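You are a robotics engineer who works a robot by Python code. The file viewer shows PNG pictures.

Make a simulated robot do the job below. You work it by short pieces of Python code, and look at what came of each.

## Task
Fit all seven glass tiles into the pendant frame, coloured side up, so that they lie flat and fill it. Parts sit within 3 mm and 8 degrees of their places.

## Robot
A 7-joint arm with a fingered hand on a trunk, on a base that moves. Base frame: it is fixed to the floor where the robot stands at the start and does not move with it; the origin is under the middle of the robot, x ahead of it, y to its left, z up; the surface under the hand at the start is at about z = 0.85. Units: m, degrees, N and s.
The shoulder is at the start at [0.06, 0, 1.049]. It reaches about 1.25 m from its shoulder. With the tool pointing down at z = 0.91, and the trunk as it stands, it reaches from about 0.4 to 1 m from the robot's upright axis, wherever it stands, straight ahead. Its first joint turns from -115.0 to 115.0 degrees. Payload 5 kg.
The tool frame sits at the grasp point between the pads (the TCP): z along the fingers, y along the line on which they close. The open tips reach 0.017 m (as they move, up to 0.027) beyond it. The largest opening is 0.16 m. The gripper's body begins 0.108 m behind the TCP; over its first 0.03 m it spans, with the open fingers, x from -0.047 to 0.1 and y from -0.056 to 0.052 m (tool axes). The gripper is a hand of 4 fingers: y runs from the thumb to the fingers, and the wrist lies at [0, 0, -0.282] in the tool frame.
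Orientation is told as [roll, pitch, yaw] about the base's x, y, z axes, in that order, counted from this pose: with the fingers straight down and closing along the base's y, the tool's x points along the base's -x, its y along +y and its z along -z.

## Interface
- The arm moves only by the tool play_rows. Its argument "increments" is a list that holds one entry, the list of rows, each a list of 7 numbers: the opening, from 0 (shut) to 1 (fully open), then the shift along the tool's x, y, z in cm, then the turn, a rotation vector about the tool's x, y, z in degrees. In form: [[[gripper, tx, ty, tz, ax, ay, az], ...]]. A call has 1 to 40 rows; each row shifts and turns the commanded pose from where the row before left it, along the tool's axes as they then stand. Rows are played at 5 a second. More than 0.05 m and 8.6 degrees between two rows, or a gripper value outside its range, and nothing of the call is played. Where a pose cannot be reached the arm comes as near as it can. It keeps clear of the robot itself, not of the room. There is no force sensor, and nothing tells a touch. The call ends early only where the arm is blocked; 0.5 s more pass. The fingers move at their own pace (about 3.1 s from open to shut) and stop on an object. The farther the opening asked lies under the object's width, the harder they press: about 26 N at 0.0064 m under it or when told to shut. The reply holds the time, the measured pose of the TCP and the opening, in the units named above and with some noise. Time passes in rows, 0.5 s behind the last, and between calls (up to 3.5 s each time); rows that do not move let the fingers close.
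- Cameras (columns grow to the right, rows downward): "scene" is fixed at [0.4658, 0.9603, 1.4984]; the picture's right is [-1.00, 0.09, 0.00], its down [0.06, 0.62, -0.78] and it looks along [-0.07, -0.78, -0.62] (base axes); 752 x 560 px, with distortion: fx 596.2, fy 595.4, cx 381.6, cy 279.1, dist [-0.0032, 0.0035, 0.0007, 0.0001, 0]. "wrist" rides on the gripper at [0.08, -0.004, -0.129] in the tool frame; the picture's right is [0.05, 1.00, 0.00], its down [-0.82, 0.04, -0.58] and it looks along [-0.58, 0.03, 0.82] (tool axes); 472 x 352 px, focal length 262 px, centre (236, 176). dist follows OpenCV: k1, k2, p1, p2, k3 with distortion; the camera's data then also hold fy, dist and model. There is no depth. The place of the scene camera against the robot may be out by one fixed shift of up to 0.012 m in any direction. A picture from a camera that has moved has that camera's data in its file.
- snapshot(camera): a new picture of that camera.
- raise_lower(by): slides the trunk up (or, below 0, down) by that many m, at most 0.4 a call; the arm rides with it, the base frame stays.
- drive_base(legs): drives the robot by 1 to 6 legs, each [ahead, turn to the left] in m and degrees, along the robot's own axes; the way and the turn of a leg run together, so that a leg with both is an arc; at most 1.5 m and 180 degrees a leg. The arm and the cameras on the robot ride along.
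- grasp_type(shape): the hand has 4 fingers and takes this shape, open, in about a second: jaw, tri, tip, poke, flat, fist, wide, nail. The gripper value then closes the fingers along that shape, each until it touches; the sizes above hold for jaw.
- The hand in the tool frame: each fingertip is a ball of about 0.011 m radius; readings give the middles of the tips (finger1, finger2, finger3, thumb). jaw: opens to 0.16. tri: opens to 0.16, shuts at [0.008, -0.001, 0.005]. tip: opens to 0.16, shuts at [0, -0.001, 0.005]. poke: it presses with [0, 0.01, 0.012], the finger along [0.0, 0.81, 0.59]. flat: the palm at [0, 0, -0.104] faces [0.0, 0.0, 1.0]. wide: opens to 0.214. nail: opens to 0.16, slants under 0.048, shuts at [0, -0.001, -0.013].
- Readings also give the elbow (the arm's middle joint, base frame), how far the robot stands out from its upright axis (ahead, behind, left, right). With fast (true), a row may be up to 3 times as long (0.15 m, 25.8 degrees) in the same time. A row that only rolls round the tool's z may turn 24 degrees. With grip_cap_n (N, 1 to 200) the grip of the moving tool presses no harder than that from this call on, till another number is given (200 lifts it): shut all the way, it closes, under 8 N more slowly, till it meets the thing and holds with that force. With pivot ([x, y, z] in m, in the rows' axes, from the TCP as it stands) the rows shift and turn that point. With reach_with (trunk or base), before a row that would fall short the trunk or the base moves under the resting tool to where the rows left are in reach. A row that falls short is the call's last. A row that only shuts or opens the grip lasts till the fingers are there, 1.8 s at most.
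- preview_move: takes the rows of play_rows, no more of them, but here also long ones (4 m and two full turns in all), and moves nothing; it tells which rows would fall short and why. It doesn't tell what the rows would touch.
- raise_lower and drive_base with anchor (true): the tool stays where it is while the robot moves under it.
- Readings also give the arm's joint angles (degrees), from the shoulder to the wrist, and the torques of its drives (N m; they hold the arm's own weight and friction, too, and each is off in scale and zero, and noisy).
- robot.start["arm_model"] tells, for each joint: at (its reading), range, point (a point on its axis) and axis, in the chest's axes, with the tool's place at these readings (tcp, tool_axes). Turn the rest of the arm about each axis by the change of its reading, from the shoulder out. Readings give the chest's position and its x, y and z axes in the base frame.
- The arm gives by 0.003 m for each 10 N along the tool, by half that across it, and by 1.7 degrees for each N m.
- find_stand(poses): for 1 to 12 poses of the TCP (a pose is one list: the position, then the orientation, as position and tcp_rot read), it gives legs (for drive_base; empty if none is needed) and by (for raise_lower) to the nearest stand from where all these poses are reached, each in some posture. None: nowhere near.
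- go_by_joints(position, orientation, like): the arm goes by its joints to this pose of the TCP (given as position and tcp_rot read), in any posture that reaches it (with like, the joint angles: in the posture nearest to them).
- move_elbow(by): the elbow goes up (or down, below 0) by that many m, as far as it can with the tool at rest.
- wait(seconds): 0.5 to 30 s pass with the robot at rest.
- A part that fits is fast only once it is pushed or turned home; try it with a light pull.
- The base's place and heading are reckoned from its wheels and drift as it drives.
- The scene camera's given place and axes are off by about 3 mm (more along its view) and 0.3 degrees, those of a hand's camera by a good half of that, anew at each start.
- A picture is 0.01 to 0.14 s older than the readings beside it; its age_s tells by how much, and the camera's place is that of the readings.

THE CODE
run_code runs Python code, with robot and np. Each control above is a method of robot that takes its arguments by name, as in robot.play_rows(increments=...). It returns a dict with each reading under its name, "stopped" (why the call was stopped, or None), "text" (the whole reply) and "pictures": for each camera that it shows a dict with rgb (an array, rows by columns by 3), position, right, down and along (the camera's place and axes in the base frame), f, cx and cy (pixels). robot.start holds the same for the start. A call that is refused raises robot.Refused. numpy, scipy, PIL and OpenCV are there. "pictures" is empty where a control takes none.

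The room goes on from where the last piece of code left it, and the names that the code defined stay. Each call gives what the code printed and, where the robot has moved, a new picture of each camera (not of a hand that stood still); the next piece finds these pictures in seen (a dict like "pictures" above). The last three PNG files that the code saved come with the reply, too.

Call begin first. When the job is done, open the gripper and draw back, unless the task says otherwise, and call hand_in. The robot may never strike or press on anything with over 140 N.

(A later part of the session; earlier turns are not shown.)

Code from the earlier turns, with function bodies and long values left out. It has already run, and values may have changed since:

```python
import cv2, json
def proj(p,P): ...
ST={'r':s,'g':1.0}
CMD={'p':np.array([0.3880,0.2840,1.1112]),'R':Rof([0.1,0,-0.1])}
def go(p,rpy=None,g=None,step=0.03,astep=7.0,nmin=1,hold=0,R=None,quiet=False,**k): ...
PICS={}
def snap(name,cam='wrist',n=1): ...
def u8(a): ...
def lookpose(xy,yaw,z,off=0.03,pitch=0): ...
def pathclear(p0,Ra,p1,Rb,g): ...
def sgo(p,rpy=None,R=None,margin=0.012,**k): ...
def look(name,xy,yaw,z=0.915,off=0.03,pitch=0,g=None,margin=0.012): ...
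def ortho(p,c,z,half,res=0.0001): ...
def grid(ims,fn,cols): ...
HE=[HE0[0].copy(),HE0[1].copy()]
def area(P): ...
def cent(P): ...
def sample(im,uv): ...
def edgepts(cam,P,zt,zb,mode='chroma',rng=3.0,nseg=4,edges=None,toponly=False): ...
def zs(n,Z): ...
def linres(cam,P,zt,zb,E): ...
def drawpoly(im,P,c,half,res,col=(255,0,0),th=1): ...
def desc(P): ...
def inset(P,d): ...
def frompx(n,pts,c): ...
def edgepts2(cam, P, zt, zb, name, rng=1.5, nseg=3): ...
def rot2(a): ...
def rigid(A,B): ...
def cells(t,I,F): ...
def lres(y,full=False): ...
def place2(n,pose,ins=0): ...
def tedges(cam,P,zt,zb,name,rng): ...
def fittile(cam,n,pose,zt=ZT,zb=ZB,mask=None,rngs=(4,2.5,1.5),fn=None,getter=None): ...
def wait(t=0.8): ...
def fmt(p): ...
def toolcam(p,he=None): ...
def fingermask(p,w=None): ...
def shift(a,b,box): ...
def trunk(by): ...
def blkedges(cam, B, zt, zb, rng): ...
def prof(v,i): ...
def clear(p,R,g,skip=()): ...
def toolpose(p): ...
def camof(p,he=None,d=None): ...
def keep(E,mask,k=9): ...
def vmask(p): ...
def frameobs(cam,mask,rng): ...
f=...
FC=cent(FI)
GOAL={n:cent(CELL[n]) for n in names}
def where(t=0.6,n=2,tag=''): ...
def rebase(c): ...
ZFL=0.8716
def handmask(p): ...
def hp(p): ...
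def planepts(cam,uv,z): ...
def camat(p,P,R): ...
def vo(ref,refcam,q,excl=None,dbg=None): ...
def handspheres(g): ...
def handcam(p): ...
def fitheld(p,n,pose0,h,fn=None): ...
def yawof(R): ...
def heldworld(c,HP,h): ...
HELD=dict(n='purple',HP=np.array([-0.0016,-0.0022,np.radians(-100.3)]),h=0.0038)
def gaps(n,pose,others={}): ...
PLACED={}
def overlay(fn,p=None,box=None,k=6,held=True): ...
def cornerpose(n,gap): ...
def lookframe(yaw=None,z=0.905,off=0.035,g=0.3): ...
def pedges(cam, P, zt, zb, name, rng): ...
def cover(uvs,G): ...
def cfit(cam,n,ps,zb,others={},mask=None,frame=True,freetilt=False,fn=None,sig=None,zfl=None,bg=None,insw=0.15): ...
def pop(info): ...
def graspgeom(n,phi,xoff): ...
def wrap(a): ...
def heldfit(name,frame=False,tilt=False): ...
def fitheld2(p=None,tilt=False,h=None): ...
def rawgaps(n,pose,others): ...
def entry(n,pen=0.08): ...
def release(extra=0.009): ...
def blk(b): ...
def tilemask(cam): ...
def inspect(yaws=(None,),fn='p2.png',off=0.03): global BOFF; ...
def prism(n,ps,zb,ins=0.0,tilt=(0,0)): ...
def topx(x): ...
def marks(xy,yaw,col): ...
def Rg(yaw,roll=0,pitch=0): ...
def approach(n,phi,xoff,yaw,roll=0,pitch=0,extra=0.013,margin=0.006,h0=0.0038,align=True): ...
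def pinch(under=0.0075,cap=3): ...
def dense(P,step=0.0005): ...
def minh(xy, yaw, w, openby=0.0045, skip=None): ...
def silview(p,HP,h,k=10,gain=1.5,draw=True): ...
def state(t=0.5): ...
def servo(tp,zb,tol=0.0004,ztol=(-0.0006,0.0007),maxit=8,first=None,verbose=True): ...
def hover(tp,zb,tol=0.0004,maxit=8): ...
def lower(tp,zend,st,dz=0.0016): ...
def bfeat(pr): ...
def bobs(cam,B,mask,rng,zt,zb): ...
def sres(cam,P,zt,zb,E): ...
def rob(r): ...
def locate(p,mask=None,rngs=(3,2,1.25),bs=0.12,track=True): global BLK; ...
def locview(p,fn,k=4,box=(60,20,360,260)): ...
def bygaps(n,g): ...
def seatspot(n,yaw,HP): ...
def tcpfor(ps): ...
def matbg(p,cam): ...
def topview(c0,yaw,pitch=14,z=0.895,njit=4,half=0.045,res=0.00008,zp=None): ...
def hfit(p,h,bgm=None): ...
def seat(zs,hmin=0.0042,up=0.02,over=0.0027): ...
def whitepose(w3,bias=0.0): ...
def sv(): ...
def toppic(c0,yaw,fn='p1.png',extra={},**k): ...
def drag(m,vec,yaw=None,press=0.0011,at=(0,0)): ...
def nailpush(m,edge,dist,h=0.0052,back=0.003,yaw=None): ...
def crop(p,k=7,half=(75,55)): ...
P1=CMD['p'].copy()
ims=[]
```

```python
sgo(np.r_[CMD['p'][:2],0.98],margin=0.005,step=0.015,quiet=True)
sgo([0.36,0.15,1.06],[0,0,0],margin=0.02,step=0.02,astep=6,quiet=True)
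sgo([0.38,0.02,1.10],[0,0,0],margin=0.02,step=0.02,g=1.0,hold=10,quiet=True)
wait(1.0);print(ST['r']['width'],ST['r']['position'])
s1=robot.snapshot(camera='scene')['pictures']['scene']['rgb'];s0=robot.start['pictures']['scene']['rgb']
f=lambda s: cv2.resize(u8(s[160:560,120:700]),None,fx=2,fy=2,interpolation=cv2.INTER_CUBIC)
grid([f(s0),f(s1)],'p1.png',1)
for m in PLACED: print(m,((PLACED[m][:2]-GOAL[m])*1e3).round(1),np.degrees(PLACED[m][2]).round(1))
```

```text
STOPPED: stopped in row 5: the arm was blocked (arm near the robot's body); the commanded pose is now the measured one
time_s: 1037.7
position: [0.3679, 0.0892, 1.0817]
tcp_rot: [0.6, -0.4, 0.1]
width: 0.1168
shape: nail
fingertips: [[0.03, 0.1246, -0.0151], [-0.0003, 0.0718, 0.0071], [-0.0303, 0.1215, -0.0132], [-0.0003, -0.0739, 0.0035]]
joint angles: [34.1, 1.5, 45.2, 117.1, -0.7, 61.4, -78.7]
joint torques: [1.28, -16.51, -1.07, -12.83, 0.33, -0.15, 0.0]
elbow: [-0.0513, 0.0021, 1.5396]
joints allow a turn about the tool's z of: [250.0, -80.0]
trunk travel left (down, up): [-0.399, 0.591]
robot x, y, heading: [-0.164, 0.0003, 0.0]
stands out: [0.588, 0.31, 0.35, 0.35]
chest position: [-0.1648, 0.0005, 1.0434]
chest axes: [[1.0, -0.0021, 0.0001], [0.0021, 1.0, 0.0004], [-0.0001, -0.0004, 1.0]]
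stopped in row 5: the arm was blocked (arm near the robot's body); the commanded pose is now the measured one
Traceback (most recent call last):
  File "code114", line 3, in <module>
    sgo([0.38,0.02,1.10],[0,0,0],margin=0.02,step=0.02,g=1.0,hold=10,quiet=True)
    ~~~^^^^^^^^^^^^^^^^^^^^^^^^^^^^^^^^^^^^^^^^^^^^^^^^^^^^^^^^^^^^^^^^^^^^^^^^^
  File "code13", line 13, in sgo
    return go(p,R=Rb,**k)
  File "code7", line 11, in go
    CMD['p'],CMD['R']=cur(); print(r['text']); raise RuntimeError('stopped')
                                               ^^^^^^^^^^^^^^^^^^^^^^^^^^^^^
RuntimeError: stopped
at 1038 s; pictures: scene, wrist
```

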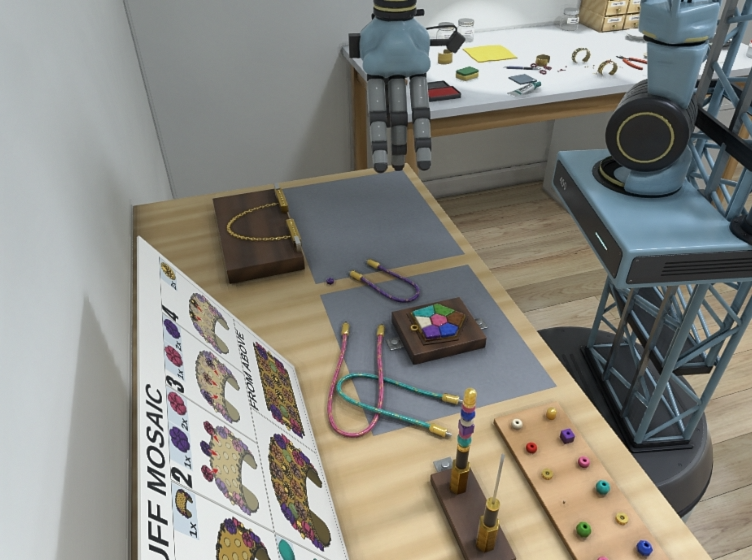

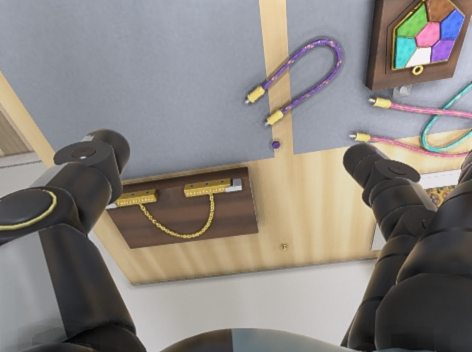

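```python
sgo([0.44,0.11,1.06],[0,0,0],margin=0.02,step=0.015,g=1.0,hold=6)
wait(1.0);print(ST['r']['width'],ST['r']['position'],ST['r']['elbow'],ST['r']['joint torques'])
s1=robot.snapshot(camera='scene')['pictures']['scene']['rgb'];s0=robot.start['pictures']['scene']['rgb']
f=lambda s: cv2.resize(u8(s[160:560,120:700]),None,fx=2,fy=2,interpolation=cv2.INTER_CUBIC)
grid([f(s0),f(s1)],'p1.png',1)
for m in PLACED: print(m,((PLACED[m][:2]-GOAL[m])*1e3).round(1),np.degrees(PLACED[m][2]).round(1))
```

```text
at [0.4407 0.1094 1.0605] [0.0, -0.2, 0.0] err mm [ 0.7 -0.6  0.5] deg [ 0.  -0.2  0. ] w 0.1601
0.1601 [0.4407, 0.1094, 1.0605] [0.0389, -0.0394, 1.525] [0.92, -25.07, 2.88, -13.24, 0.31, -0.15, 0.01]
purple [-0.2 -0.5] 0.0
blue [-0.1 -0. ] 0.0
brown [ 0.1 -0.3] 0.0
green [-0.2  0. ] 0.0
teal [-0.  -0.4] 0.0
white [ 0.1 -0.5] -0.2
pink [-0.6 -0.3] -0.1
at 1042 s; pictures: scene, wrist, p1.png
```

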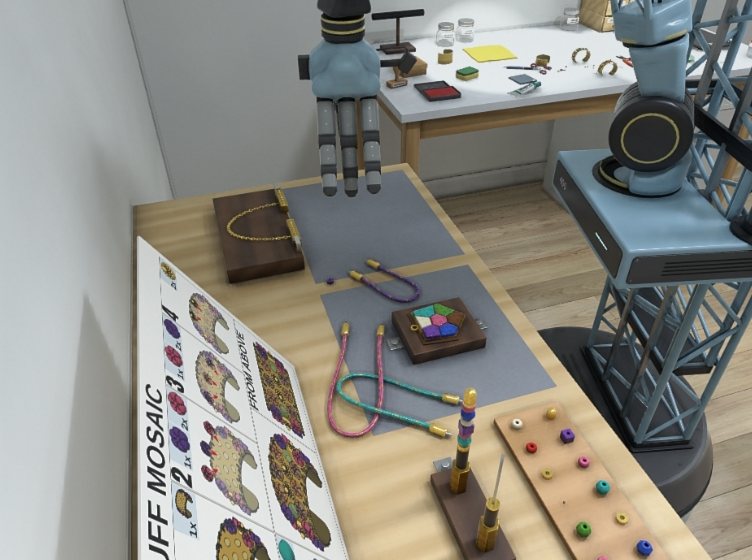

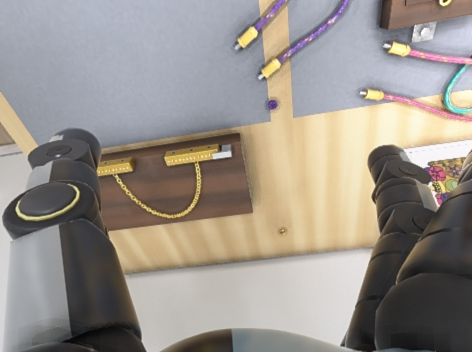

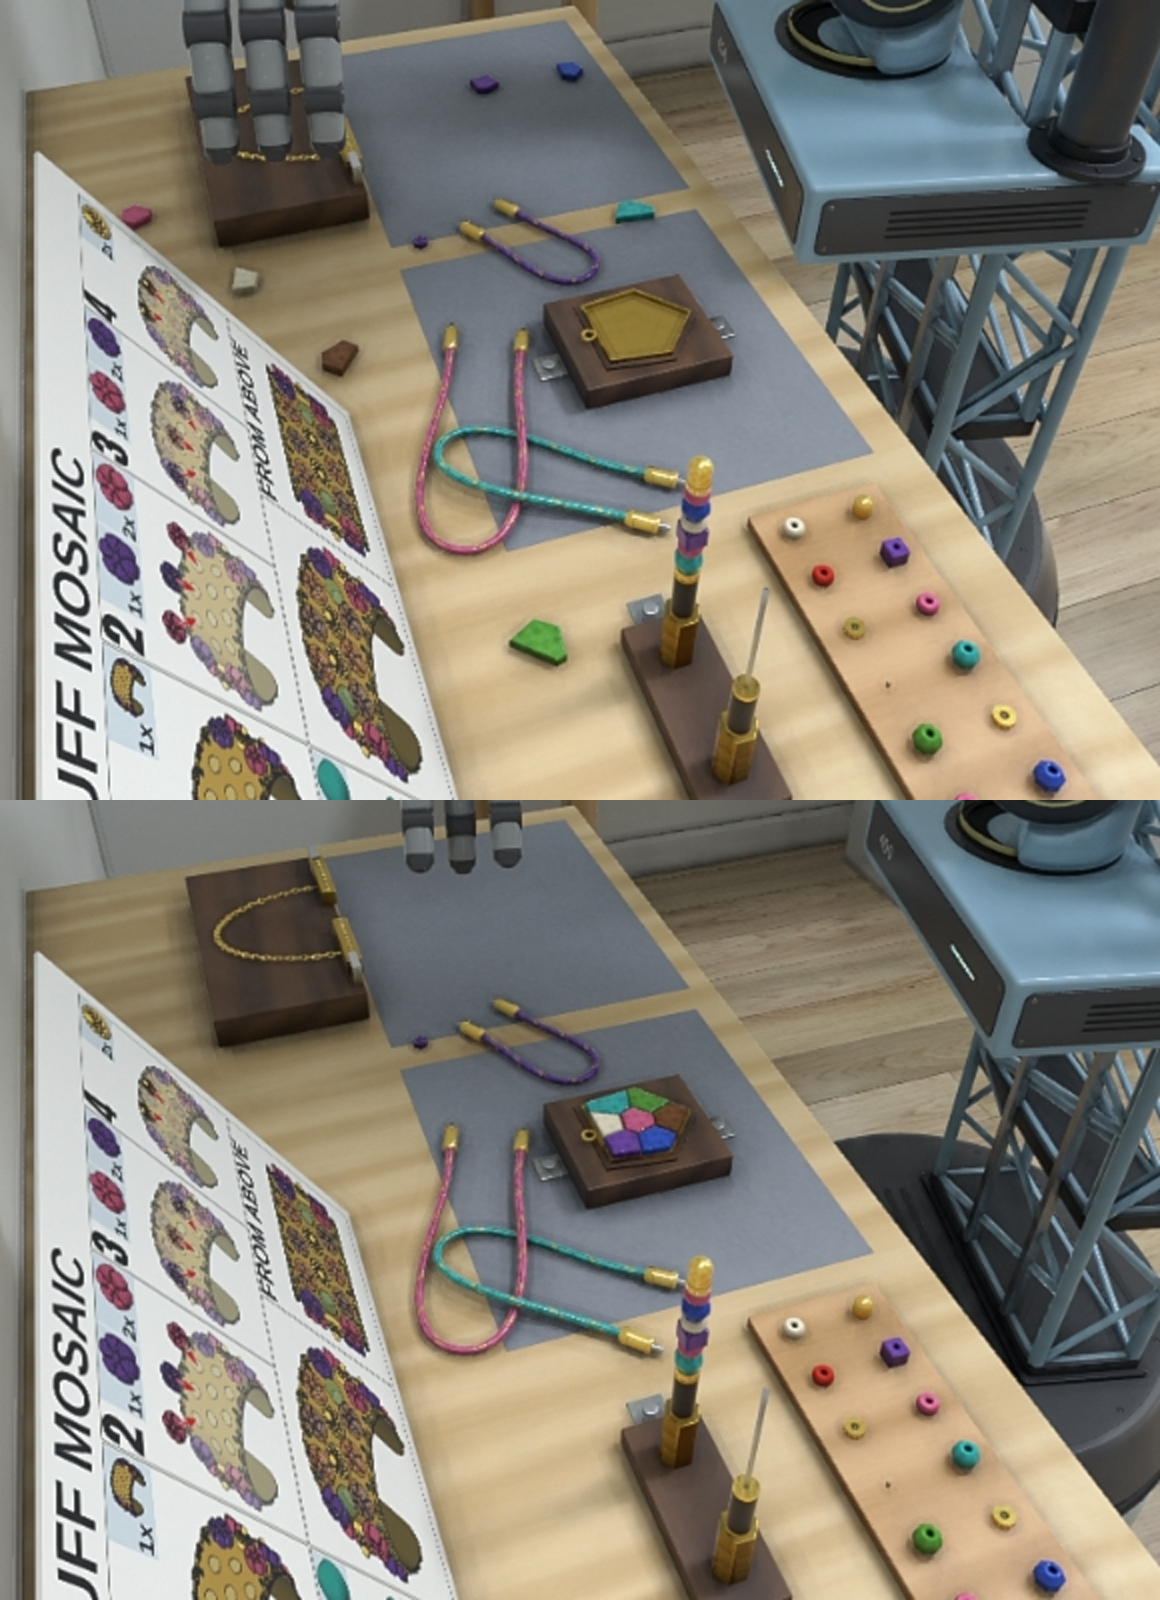

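Request:
hand_in()

```text
Handed in.
```

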